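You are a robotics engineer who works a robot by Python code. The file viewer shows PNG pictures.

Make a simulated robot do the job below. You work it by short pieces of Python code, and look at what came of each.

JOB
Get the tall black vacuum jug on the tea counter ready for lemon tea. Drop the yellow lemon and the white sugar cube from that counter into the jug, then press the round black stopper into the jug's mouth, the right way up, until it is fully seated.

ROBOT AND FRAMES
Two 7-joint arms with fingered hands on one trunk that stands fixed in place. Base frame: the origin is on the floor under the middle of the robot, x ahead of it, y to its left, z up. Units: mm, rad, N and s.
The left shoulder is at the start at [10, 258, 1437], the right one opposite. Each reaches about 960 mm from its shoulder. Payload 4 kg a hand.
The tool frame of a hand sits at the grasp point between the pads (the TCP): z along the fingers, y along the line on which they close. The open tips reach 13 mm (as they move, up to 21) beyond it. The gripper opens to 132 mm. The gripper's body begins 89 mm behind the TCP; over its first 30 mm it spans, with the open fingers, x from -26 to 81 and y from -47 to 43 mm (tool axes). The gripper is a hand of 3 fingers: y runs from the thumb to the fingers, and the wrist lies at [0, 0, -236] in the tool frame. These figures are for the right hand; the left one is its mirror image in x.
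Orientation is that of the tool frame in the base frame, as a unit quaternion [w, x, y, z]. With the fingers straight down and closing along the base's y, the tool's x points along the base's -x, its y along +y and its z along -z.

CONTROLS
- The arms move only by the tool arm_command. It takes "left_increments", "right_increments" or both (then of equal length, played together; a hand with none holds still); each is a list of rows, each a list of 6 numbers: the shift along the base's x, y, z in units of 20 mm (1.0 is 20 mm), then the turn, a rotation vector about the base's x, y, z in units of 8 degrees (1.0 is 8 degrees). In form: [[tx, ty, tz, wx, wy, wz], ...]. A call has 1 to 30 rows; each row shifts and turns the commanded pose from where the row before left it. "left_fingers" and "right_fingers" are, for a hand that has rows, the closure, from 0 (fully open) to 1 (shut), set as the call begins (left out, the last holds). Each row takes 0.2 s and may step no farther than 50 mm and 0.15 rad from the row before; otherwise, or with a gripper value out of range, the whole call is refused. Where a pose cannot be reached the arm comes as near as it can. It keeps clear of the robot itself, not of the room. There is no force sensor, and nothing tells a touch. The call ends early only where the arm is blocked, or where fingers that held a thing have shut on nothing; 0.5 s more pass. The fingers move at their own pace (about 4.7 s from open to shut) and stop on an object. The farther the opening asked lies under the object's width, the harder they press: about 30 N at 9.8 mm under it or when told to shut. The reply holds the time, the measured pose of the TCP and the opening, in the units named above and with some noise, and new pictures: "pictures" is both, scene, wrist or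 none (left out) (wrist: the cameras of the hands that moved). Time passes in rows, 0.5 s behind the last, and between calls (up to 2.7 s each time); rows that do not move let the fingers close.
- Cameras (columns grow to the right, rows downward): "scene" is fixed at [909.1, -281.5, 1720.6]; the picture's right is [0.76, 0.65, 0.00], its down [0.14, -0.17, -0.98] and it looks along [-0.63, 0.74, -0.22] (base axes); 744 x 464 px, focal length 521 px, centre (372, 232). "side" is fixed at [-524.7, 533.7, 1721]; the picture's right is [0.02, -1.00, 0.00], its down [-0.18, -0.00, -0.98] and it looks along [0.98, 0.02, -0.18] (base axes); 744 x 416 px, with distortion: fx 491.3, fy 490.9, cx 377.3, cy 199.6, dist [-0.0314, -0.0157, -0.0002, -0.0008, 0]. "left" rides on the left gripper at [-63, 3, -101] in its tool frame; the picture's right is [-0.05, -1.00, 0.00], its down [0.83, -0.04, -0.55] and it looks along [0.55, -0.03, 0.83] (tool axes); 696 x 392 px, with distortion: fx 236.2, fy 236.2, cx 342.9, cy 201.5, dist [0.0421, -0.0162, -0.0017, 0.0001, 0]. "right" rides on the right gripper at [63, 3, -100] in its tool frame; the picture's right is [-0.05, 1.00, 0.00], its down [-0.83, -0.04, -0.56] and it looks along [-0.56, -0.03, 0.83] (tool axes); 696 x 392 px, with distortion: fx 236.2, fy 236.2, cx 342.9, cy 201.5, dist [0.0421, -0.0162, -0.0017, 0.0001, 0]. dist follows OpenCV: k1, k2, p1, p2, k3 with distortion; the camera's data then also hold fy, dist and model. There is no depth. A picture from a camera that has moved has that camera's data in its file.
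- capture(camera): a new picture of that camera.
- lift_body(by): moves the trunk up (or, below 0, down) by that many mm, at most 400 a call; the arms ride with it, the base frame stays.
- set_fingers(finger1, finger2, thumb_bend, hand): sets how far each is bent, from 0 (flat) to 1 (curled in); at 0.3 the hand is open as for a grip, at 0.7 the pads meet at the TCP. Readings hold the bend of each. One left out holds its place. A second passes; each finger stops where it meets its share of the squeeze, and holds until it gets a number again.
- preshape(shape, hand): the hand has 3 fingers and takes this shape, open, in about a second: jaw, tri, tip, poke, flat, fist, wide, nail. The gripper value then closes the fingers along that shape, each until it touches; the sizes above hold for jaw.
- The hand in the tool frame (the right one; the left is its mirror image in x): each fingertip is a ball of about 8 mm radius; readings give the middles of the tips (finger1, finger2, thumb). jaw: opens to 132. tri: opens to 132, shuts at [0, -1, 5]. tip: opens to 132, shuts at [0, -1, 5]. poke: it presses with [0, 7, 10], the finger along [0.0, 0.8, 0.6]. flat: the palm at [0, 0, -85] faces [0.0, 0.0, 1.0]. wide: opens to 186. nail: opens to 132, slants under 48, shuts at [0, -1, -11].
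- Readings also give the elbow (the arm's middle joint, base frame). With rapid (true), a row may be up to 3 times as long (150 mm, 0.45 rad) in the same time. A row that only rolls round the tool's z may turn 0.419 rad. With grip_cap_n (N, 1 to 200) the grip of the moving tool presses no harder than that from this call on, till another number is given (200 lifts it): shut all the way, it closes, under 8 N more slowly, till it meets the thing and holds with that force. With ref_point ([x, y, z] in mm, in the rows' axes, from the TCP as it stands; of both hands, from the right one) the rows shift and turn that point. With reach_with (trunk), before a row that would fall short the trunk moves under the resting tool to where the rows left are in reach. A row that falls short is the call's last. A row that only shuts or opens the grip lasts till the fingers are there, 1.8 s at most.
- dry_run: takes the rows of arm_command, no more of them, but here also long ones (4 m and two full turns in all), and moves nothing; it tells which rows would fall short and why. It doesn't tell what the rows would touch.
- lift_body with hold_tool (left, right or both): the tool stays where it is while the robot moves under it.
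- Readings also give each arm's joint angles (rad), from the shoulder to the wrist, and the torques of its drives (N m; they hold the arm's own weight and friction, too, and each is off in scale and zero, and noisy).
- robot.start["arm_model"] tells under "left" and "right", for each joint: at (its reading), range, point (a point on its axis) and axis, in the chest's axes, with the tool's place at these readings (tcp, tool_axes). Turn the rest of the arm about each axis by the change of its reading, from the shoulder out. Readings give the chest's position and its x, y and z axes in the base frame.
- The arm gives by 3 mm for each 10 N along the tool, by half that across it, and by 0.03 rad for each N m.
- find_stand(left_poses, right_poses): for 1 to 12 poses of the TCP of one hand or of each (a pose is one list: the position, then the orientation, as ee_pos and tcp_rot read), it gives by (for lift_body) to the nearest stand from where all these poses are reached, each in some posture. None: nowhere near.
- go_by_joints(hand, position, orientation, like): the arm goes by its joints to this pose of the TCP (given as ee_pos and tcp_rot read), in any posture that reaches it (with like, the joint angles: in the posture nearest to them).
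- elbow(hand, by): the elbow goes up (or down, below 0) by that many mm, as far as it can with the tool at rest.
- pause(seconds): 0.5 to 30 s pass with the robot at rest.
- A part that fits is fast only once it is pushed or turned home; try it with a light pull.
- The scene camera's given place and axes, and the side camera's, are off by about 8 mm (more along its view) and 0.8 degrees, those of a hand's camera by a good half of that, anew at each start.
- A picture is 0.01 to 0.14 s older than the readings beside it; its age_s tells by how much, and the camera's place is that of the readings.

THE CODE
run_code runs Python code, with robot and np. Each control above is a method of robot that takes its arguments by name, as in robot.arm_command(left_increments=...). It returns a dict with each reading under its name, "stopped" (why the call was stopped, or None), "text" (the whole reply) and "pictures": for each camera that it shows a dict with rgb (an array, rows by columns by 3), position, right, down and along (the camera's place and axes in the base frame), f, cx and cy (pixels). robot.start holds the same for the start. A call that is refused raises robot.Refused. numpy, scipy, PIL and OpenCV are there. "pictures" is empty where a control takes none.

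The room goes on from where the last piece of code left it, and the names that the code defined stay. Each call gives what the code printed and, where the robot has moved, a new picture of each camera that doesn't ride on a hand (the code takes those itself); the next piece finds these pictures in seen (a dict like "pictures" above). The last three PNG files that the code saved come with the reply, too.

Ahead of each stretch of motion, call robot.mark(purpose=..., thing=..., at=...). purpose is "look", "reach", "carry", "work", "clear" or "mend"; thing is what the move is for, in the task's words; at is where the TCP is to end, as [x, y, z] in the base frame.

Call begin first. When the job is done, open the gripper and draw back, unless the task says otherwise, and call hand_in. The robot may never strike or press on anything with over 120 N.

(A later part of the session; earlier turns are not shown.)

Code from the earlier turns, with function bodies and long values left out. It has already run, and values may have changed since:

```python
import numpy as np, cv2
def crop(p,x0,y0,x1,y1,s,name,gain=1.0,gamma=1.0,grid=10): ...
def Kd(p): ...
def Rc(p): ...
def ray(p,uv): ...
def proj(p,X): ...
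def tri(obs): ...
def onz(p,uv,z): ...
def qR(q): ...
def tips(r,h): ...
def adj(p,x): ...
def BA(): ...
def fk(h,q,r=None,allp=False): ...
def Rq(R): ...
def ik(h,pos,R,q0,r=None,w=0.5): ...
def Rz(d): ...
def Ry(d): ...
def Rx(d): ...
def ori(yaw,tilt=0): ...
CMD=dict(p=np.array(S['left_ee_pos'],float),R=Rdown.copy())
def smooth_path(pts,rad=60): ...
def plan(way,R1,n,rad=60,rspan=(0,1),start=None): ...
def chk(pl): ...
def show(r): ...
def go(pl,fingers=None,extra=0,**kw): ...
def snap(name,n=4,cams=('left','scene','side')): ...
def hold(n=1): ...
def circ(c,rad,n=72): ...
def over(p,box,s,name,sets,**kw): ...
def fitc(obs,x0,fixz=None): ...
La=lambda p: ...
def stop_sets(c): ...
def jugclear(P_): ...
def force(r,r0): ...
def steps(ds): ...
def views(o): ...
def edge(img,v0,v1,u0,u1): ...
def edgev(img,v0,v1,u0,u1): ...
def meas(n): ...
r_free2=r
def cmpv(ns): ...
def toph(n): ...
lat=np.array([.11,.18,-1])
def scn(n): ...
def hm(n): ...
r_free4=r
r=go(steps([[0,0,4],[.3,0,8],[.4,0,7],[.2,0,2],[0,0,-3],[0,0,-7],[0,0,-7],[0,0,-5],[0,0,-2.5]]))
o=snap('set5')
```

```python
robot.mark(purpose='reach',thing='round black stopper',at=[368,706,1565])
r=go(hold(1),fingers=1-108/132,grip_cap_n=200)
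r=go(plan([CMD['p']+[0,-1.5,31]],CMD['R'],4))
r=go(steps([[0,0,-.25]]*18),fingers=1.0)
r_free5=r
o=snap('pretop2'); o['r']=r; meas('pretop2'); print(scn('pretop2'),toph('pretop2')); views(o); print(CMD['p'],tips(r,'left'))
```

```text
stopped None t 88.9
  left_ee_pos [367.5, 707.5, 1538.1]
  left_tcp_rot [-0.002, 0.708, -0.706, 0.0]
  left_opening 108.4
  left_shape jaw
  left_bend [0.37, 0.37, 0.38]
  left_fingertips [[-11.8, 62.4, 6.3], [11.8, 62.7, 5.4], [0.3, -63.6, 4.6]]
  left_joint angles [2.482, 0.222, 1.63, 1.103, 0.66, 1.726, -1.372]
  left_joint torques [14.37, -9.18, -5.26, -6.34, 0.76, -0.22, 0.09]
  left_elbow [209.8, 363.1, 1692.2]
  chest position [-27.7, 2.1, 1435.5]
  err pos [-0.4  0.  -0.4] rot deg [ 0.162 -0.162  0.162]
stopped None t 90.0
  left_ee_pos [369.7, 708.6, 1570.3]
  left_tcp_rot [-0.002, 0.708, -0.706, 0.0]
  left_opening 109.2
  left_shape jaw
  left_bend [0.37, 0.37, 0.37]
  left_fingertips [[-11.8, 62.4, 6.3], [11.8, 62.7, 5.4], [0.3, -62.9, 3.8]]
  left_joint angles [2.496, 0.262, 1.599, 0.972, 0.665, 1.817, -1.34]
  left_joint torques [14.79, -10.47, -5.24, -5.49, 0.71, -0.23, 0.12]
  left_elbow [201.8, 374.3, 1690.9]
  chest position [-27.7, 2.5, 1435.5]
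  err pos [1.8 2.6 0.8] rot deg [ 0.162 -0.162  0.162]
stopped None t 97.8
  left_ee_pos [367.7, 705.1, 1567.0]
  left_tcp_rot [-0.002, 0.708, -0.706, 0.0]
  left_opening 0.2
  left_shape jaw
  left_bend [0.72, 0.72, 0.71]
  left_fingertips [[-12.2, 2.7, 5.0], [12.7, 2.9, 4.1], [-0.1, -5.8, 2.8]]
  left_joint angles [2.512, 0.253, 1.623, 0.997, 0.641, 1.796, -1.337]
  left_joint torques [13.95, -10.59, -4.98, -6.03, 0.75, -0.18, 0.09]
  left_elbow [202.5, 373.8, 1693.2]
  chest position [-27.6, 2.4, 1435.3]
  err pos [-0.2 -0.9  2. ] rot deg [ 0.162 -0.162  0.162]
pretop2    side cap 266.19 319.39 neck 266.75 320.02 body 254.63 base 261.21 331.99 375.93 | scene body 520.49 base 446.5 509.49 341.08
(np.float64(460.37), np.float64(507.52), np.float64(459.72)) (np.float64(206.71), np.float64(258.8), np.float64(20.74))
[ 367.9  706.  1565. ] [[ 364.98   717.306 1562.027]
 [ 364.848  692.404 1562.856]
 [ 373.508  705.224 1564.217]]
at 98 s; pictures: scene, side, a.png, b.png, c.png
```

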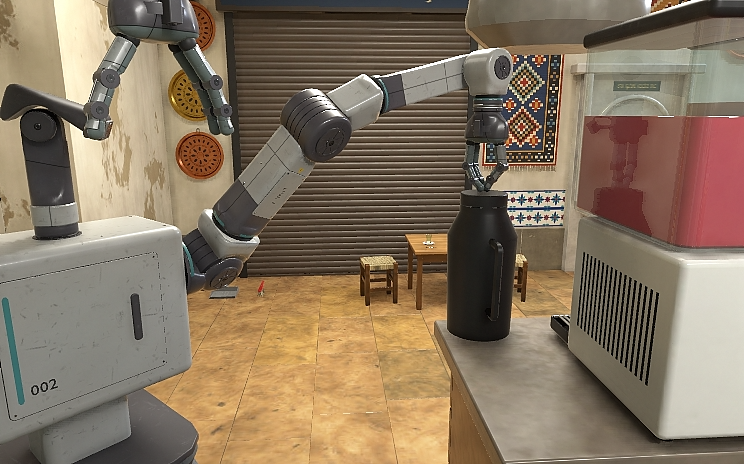

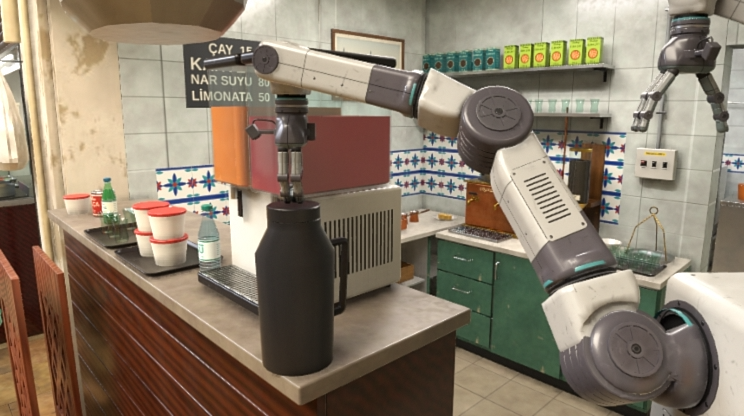

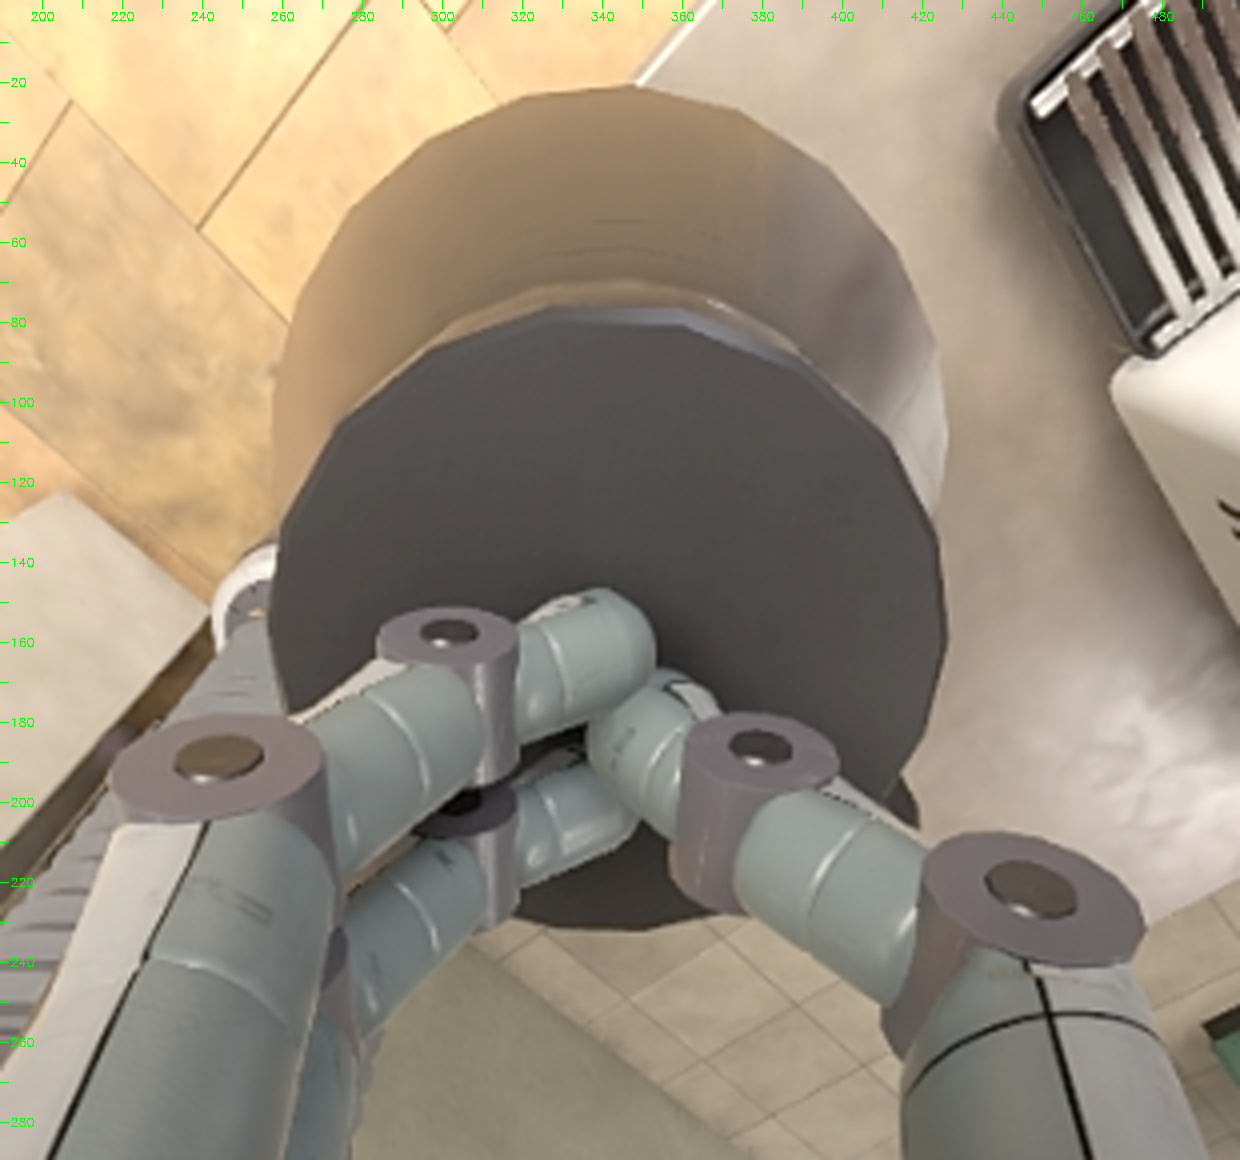

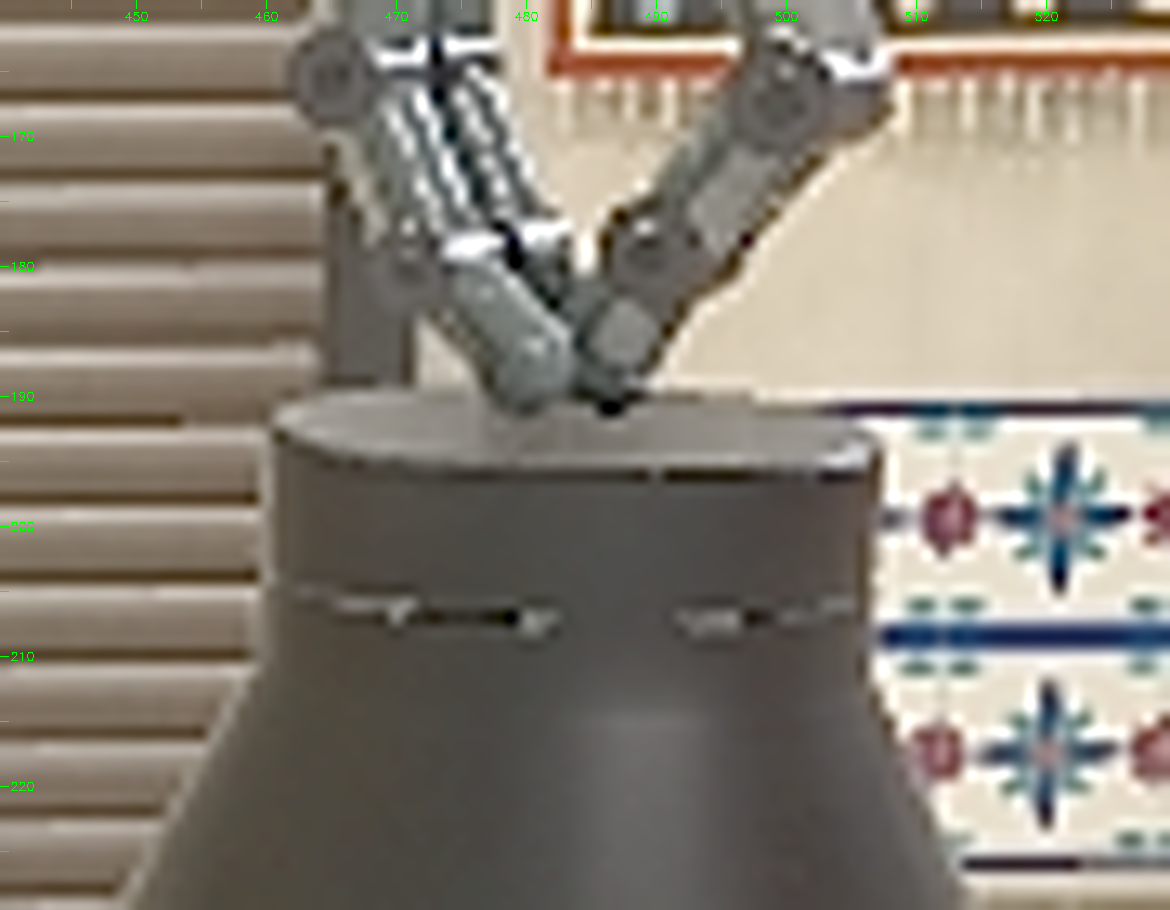

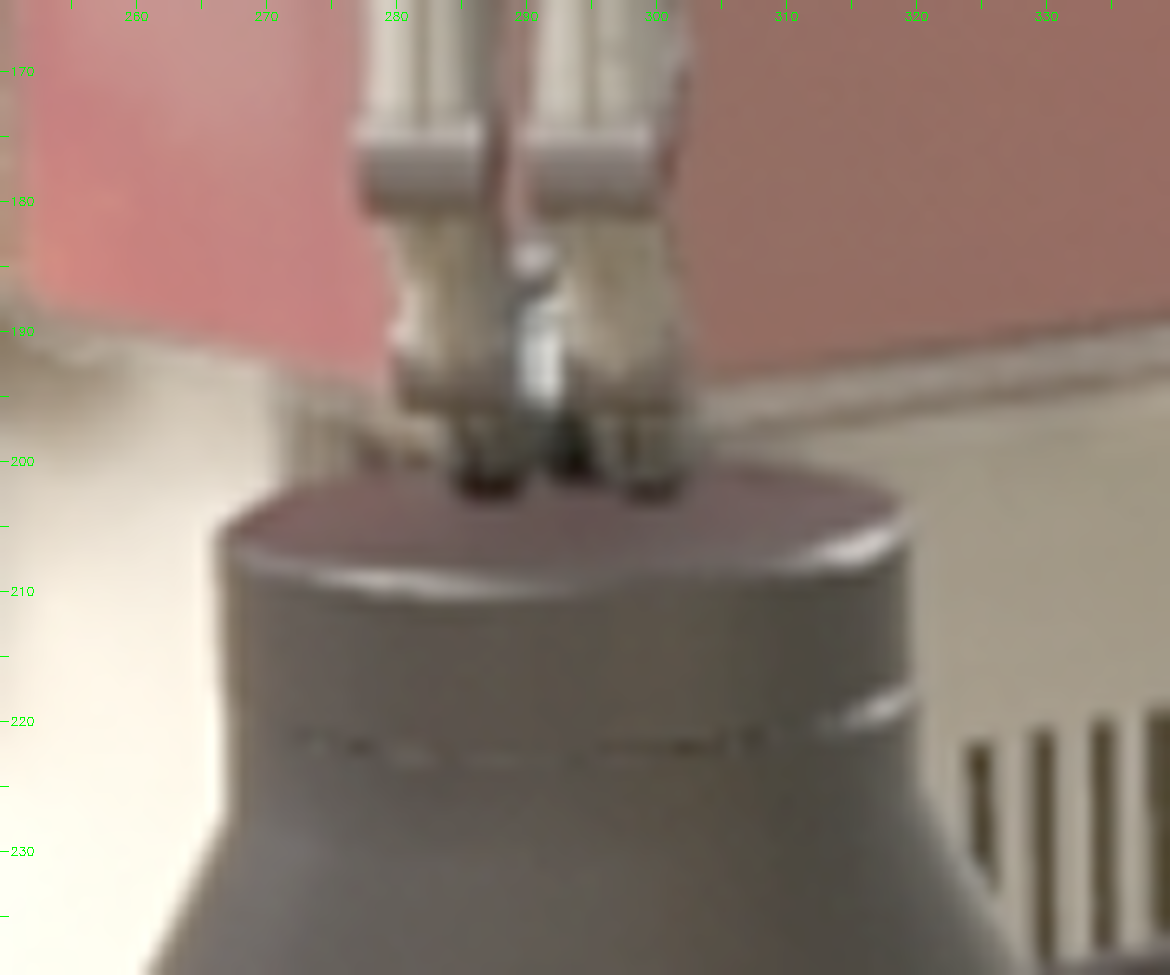

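```python
robot.mark(purpose='work',thing='round black stopper',at=[368,706,1560])
lat=np.array([.10,.14,-1])
r=go(steps([[0,0,-2],[0,0,-2.5],[0,0,-3]]+[lat*d for d in [4,5,5,4,3,1,0]]))
print('F',force(r,r_free5),CMD['p'])
o=snap('top2'); o['r']=r; meas('top2'); print(scn('top2'),toph('top2'))
if r['stopped'] is None:
    r=go(steps([-lat*d for d in [3,6,7,6]]+[[0,0,6],[0,0,5],[0,0,3]]))
    o=snap('lift2'); o['r']=r; meas('lift2'); print(scn('lift2'),toph('lift2'))
views(o)
```

```text
stopped None t 100.1
  left_ee_pos [366.5, 703.3, 1559.2]
  left_tcp_rot [0.012, -0.707, 0.707, -0.001]
  left_opening 0.2
  left_shape jaw
  left_bend [0.75, 0.76, 0.75]
  left_fingertips [[-11.4, -3.3, 0.3], [12.3, -4.3, -0.4], [0.1, 1.4, -1.5]]
  left_joint angles [2.501, 0.246, 1.632, 1.033, 0.653, 1.754, -1.351]
  left_joint torques [-0.98, 3.11, 2.96, 6.23, -1.97, 0.68, 0.05]
  left_elbow [205.4, 372.9, 1696.5]
  chest position [-30.0, -3.5, 1435.6]
  err pos [-3.6  -5.78 23.7 ] rot deg [ 0.891 -1.053  0.   ]
F [ 0.436  4.038 41.877] [ 370.1   709.08 1535.5 ]
top2       side cap 266.48 319.52 neck 267.01 320.14 body 254.7 base 261.29 332.16 375.84 | scene body 520.49 base 446.5 509.5 341.22
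(np.float64(460.33), np.float64(507.53), np.float64(459.74)) (np.float64(206.72), np.float64(263.64), np.float64(20.12))
stopped None t 102.0
  left_ee_pos [369.1, 706.5, 1572.4]
  left_tcp_rot [-0.003, 0.708, -0.707, 0.001]
  left_opening 0.2
  left_shape jaw
  left_bend [0.75, 0.75, 0.76]
  left_fingertips [[-12.0, -2.4, 1.3], [12.1, -3.4, 0.6], [0.3, 1.5, -0.7]]
  left_joint angles [2.51, 0.265, 1.609, 0.965, 0.649, 1.819, -1.333]
  left_joint torques [13.82, -9.79, -4.83, -6.15, 0.78, -0.2, 0.12]
  left_elbow [199.5, 375.8, 1695.6]
  chest position [-26.6, 2.7, 1435.4]
  err pos [1.2 0.5 0.9] rot deg [ 0.162 -0.324  0.081]
lift2      side cap 266.37 319.45 neck 266.85 320.11 body 254.67 base 261.28 332.11 375.8 | scene body 520.49 base 446.5 509.51 341.23
(np.float64(460.31), np.float64(507.53), np.float64(459.74)) (np.float64(206.71), np.float64(259.14), np.float64(22.59))
at 102 s; pictures: scene, side, a.png, b.png, c.png
```

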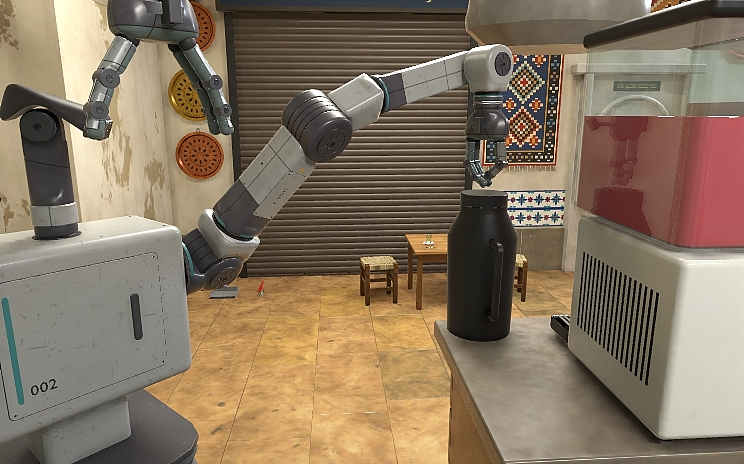

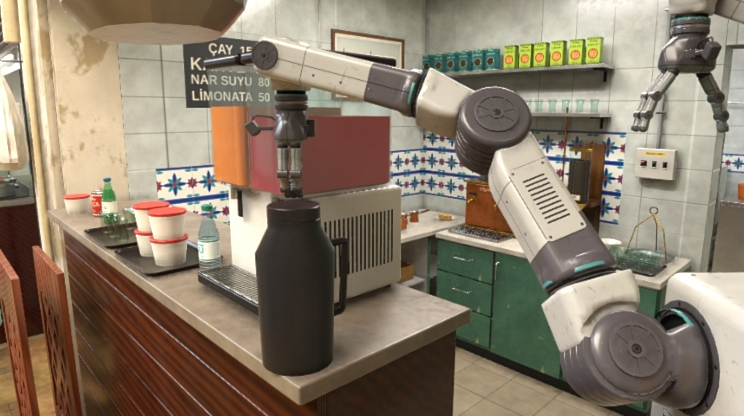

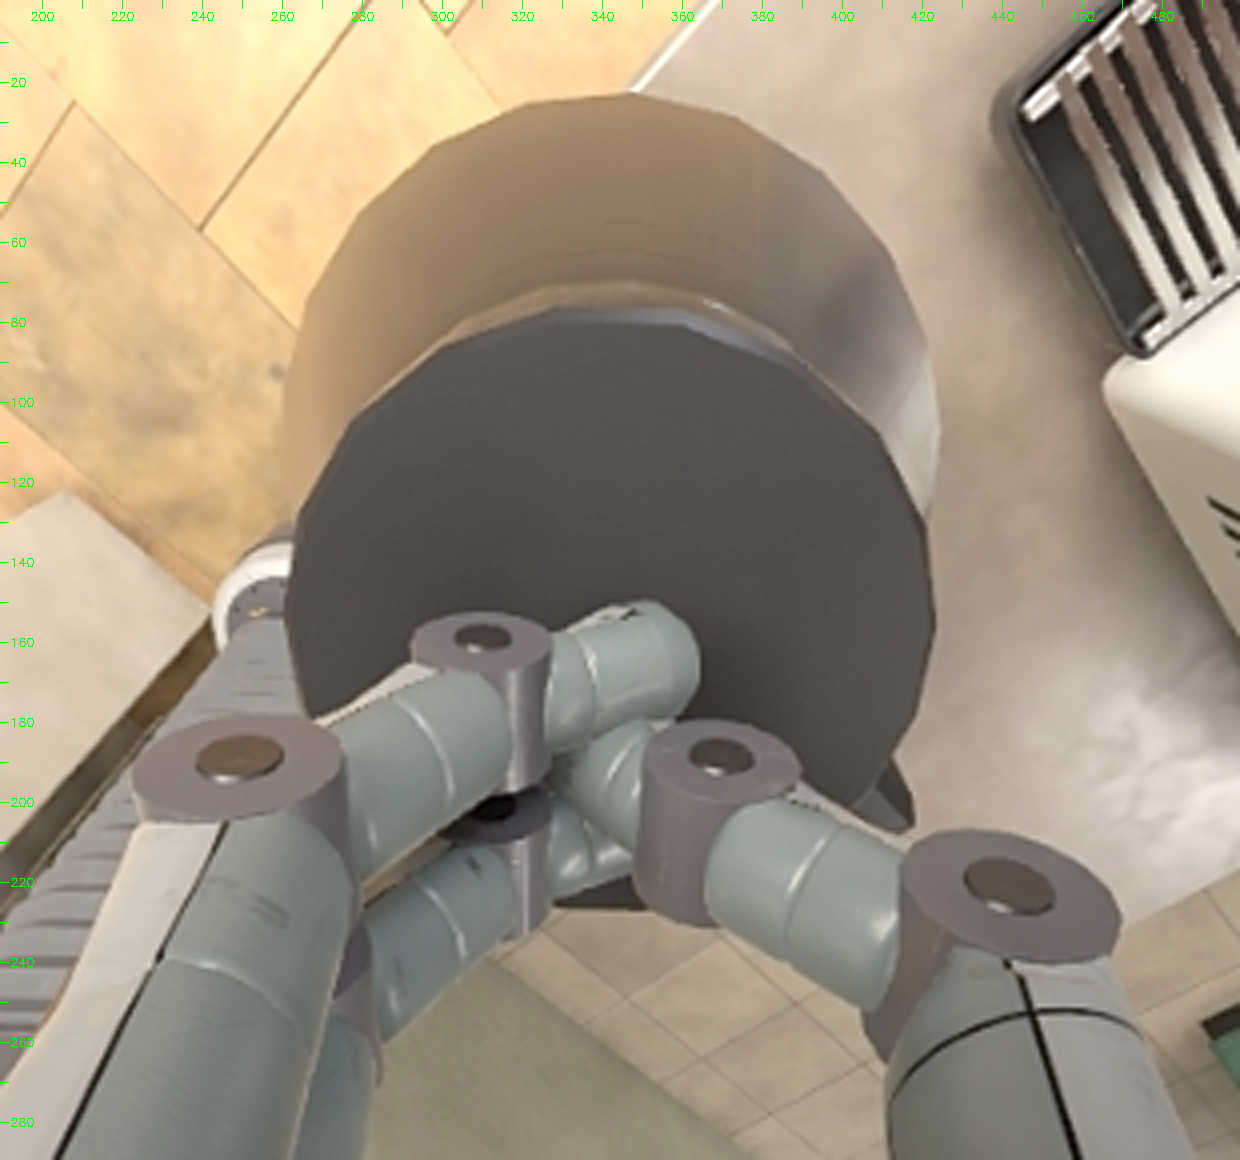

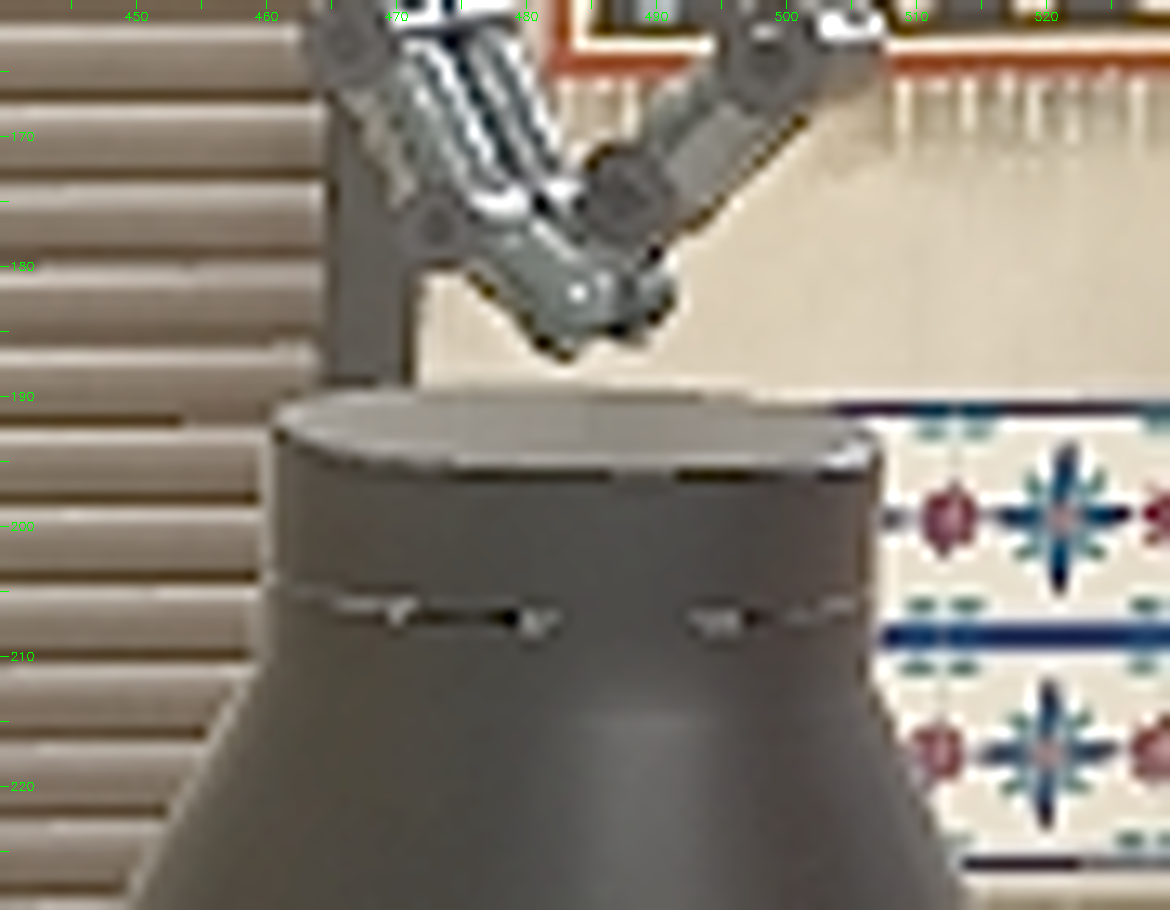

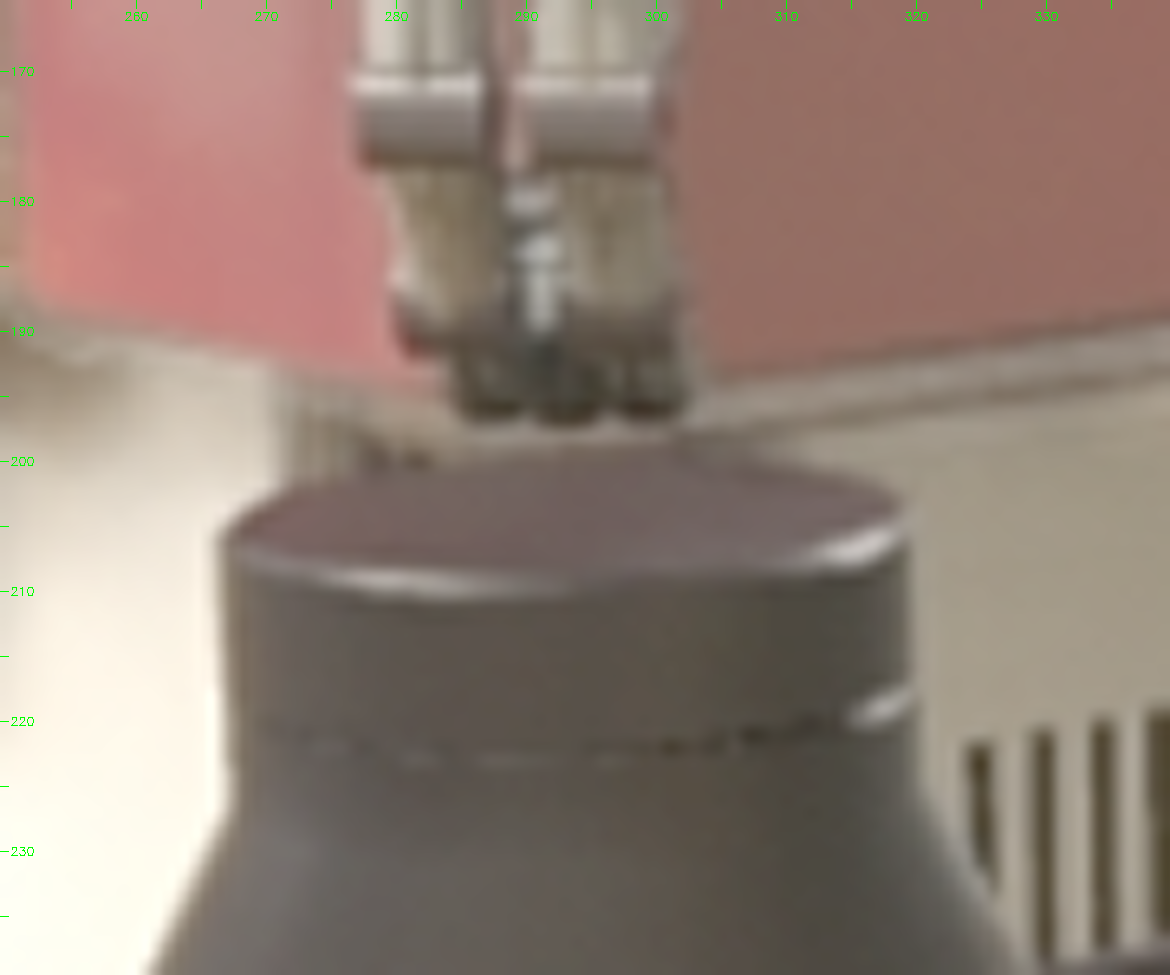

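```python
pl=plan([[367,695,1610],[360,510,1640]],ori(90,0),16,rad=[30]); chk(pl)
robot.mark(purpose='clear',thing='round black stopper',at=[360,510,1640])
r=go(pl,fingers=0.0)
o=snap('end'); o['r']=r; meas('end'); print(scn('end'),toph('end'))
crop(o['scene'],420,160,640,464,3,'a.png',gamma=0.7,grid=20)
crop(o['side'],230,170,490,416,4,'b.png',gamma=0.7,grid=20)
```

```text
max step 17.71331561500375 1.4340883530120835e-19
every row is in reach
left fingertips at the last pose, as now bent (base frame): [[362.0, 522.0, 1639.0], [362.0, 498.0, 1639.0], [358.0, 510.0, 1641.0]]
stopped None t 105.7
  left_ee_pos [359.9, 511.0, 1639.0]
  left_tcp_rot [-0.003, 0.708, -0.707, 0.001]
  left_opening 131.2
  left_shape jaw
  left_bend [0.3, 0.3, 0.3]
  left_fingertips [[-11.6, 73.8, 4.4], [11.3, 74.9, 5.3], [0.1, -75.3, 4.0]]
  left_joint angles [2.609, -0.257, 1.62, 1.391, 0.586, 1.911, -1.292]
  left_joint torques [13.48, -2.86, -5.81, -6.22, 0.71, -0.18, 0.13]
  left_elbow [181.4, 201.8, 1727.4]
  chest position [-28.3, 1.9, 1435.7]
  err pos [-0.1  1.  -1. ] rot deg [ 0.162 -0.324  0.081]
end        side cap 266.37 319.55 neck 266.85 320.11 body 254.67 base 261.28 332.08 375.81 | scene body 520.49 base 446.5 509.51 341.24
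(np.float64(460.3), np.float64(507.53), np.float64(459.72)) (np.float64(206.67), np.float64(260.37), np.float64(22.29))
at 106 s; pictures: scene, side, a.png, b.png
```

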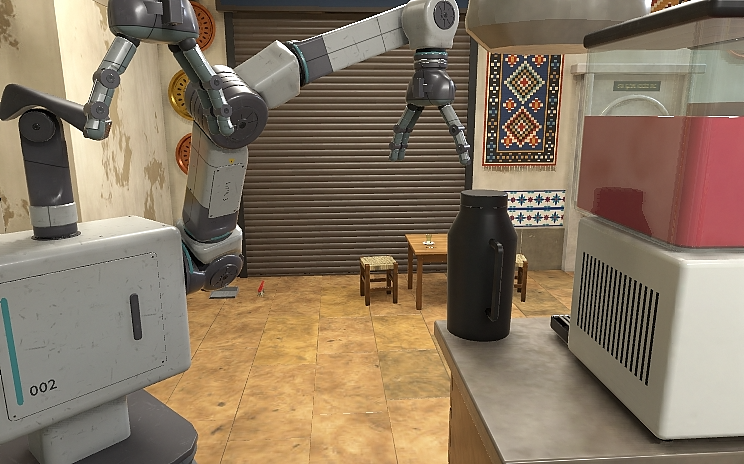

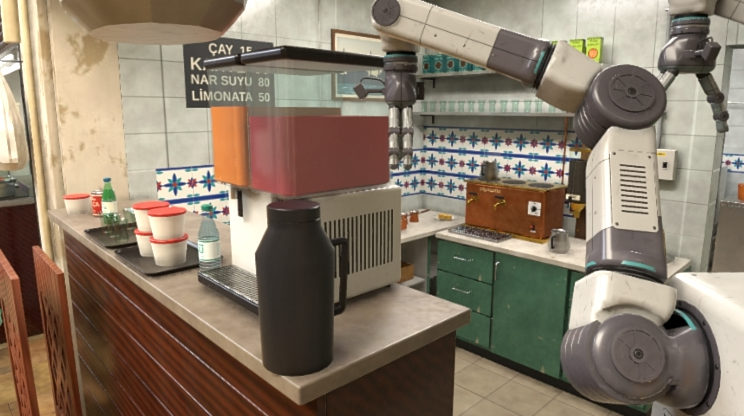

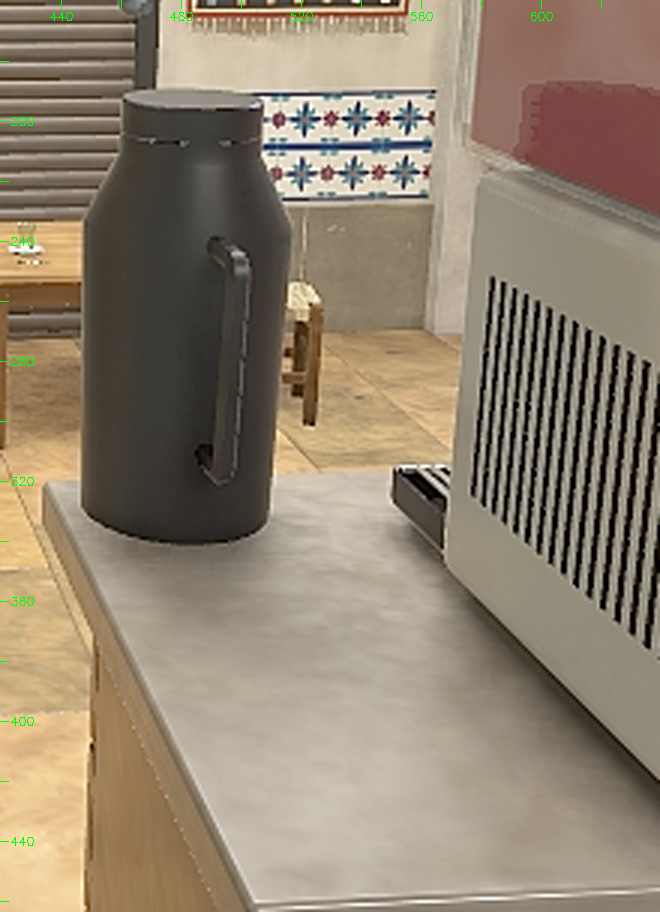

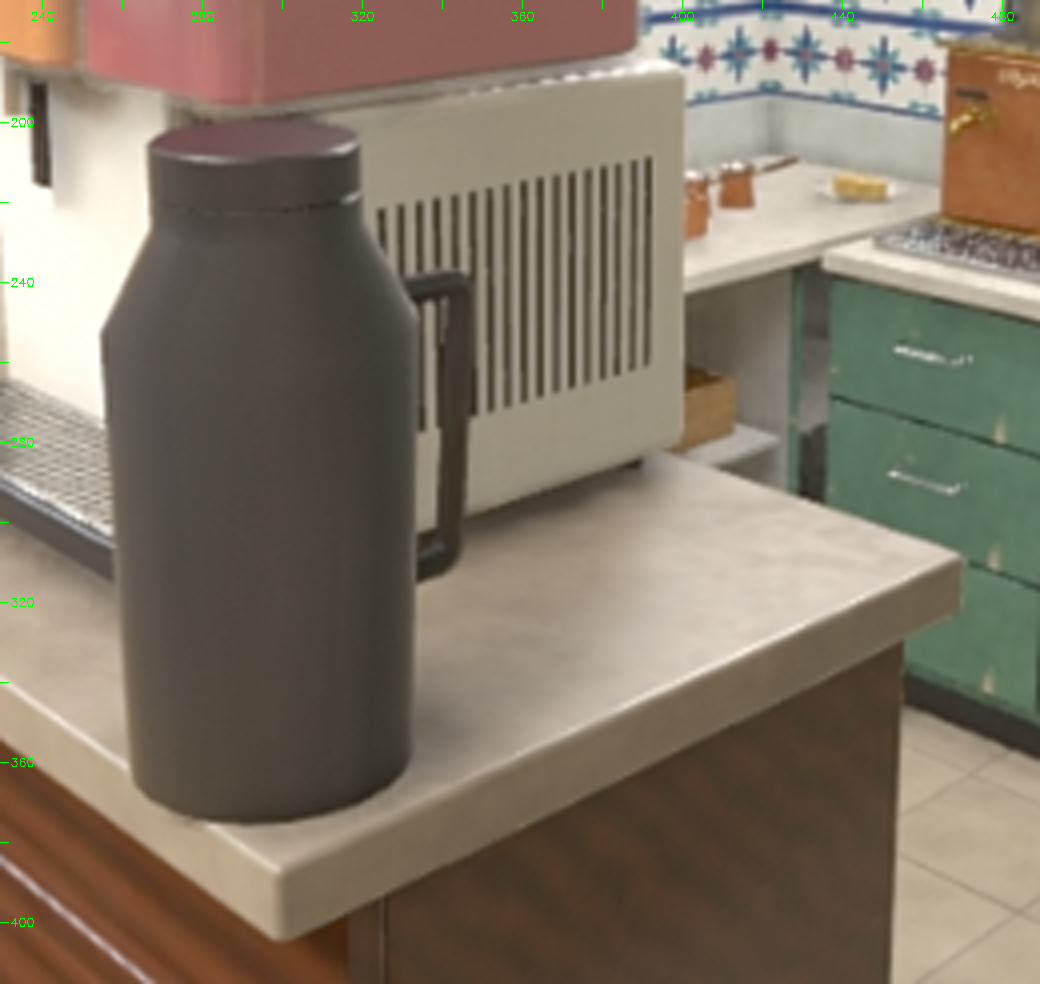

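Request:
hand_in()

```text
Handed in.
```

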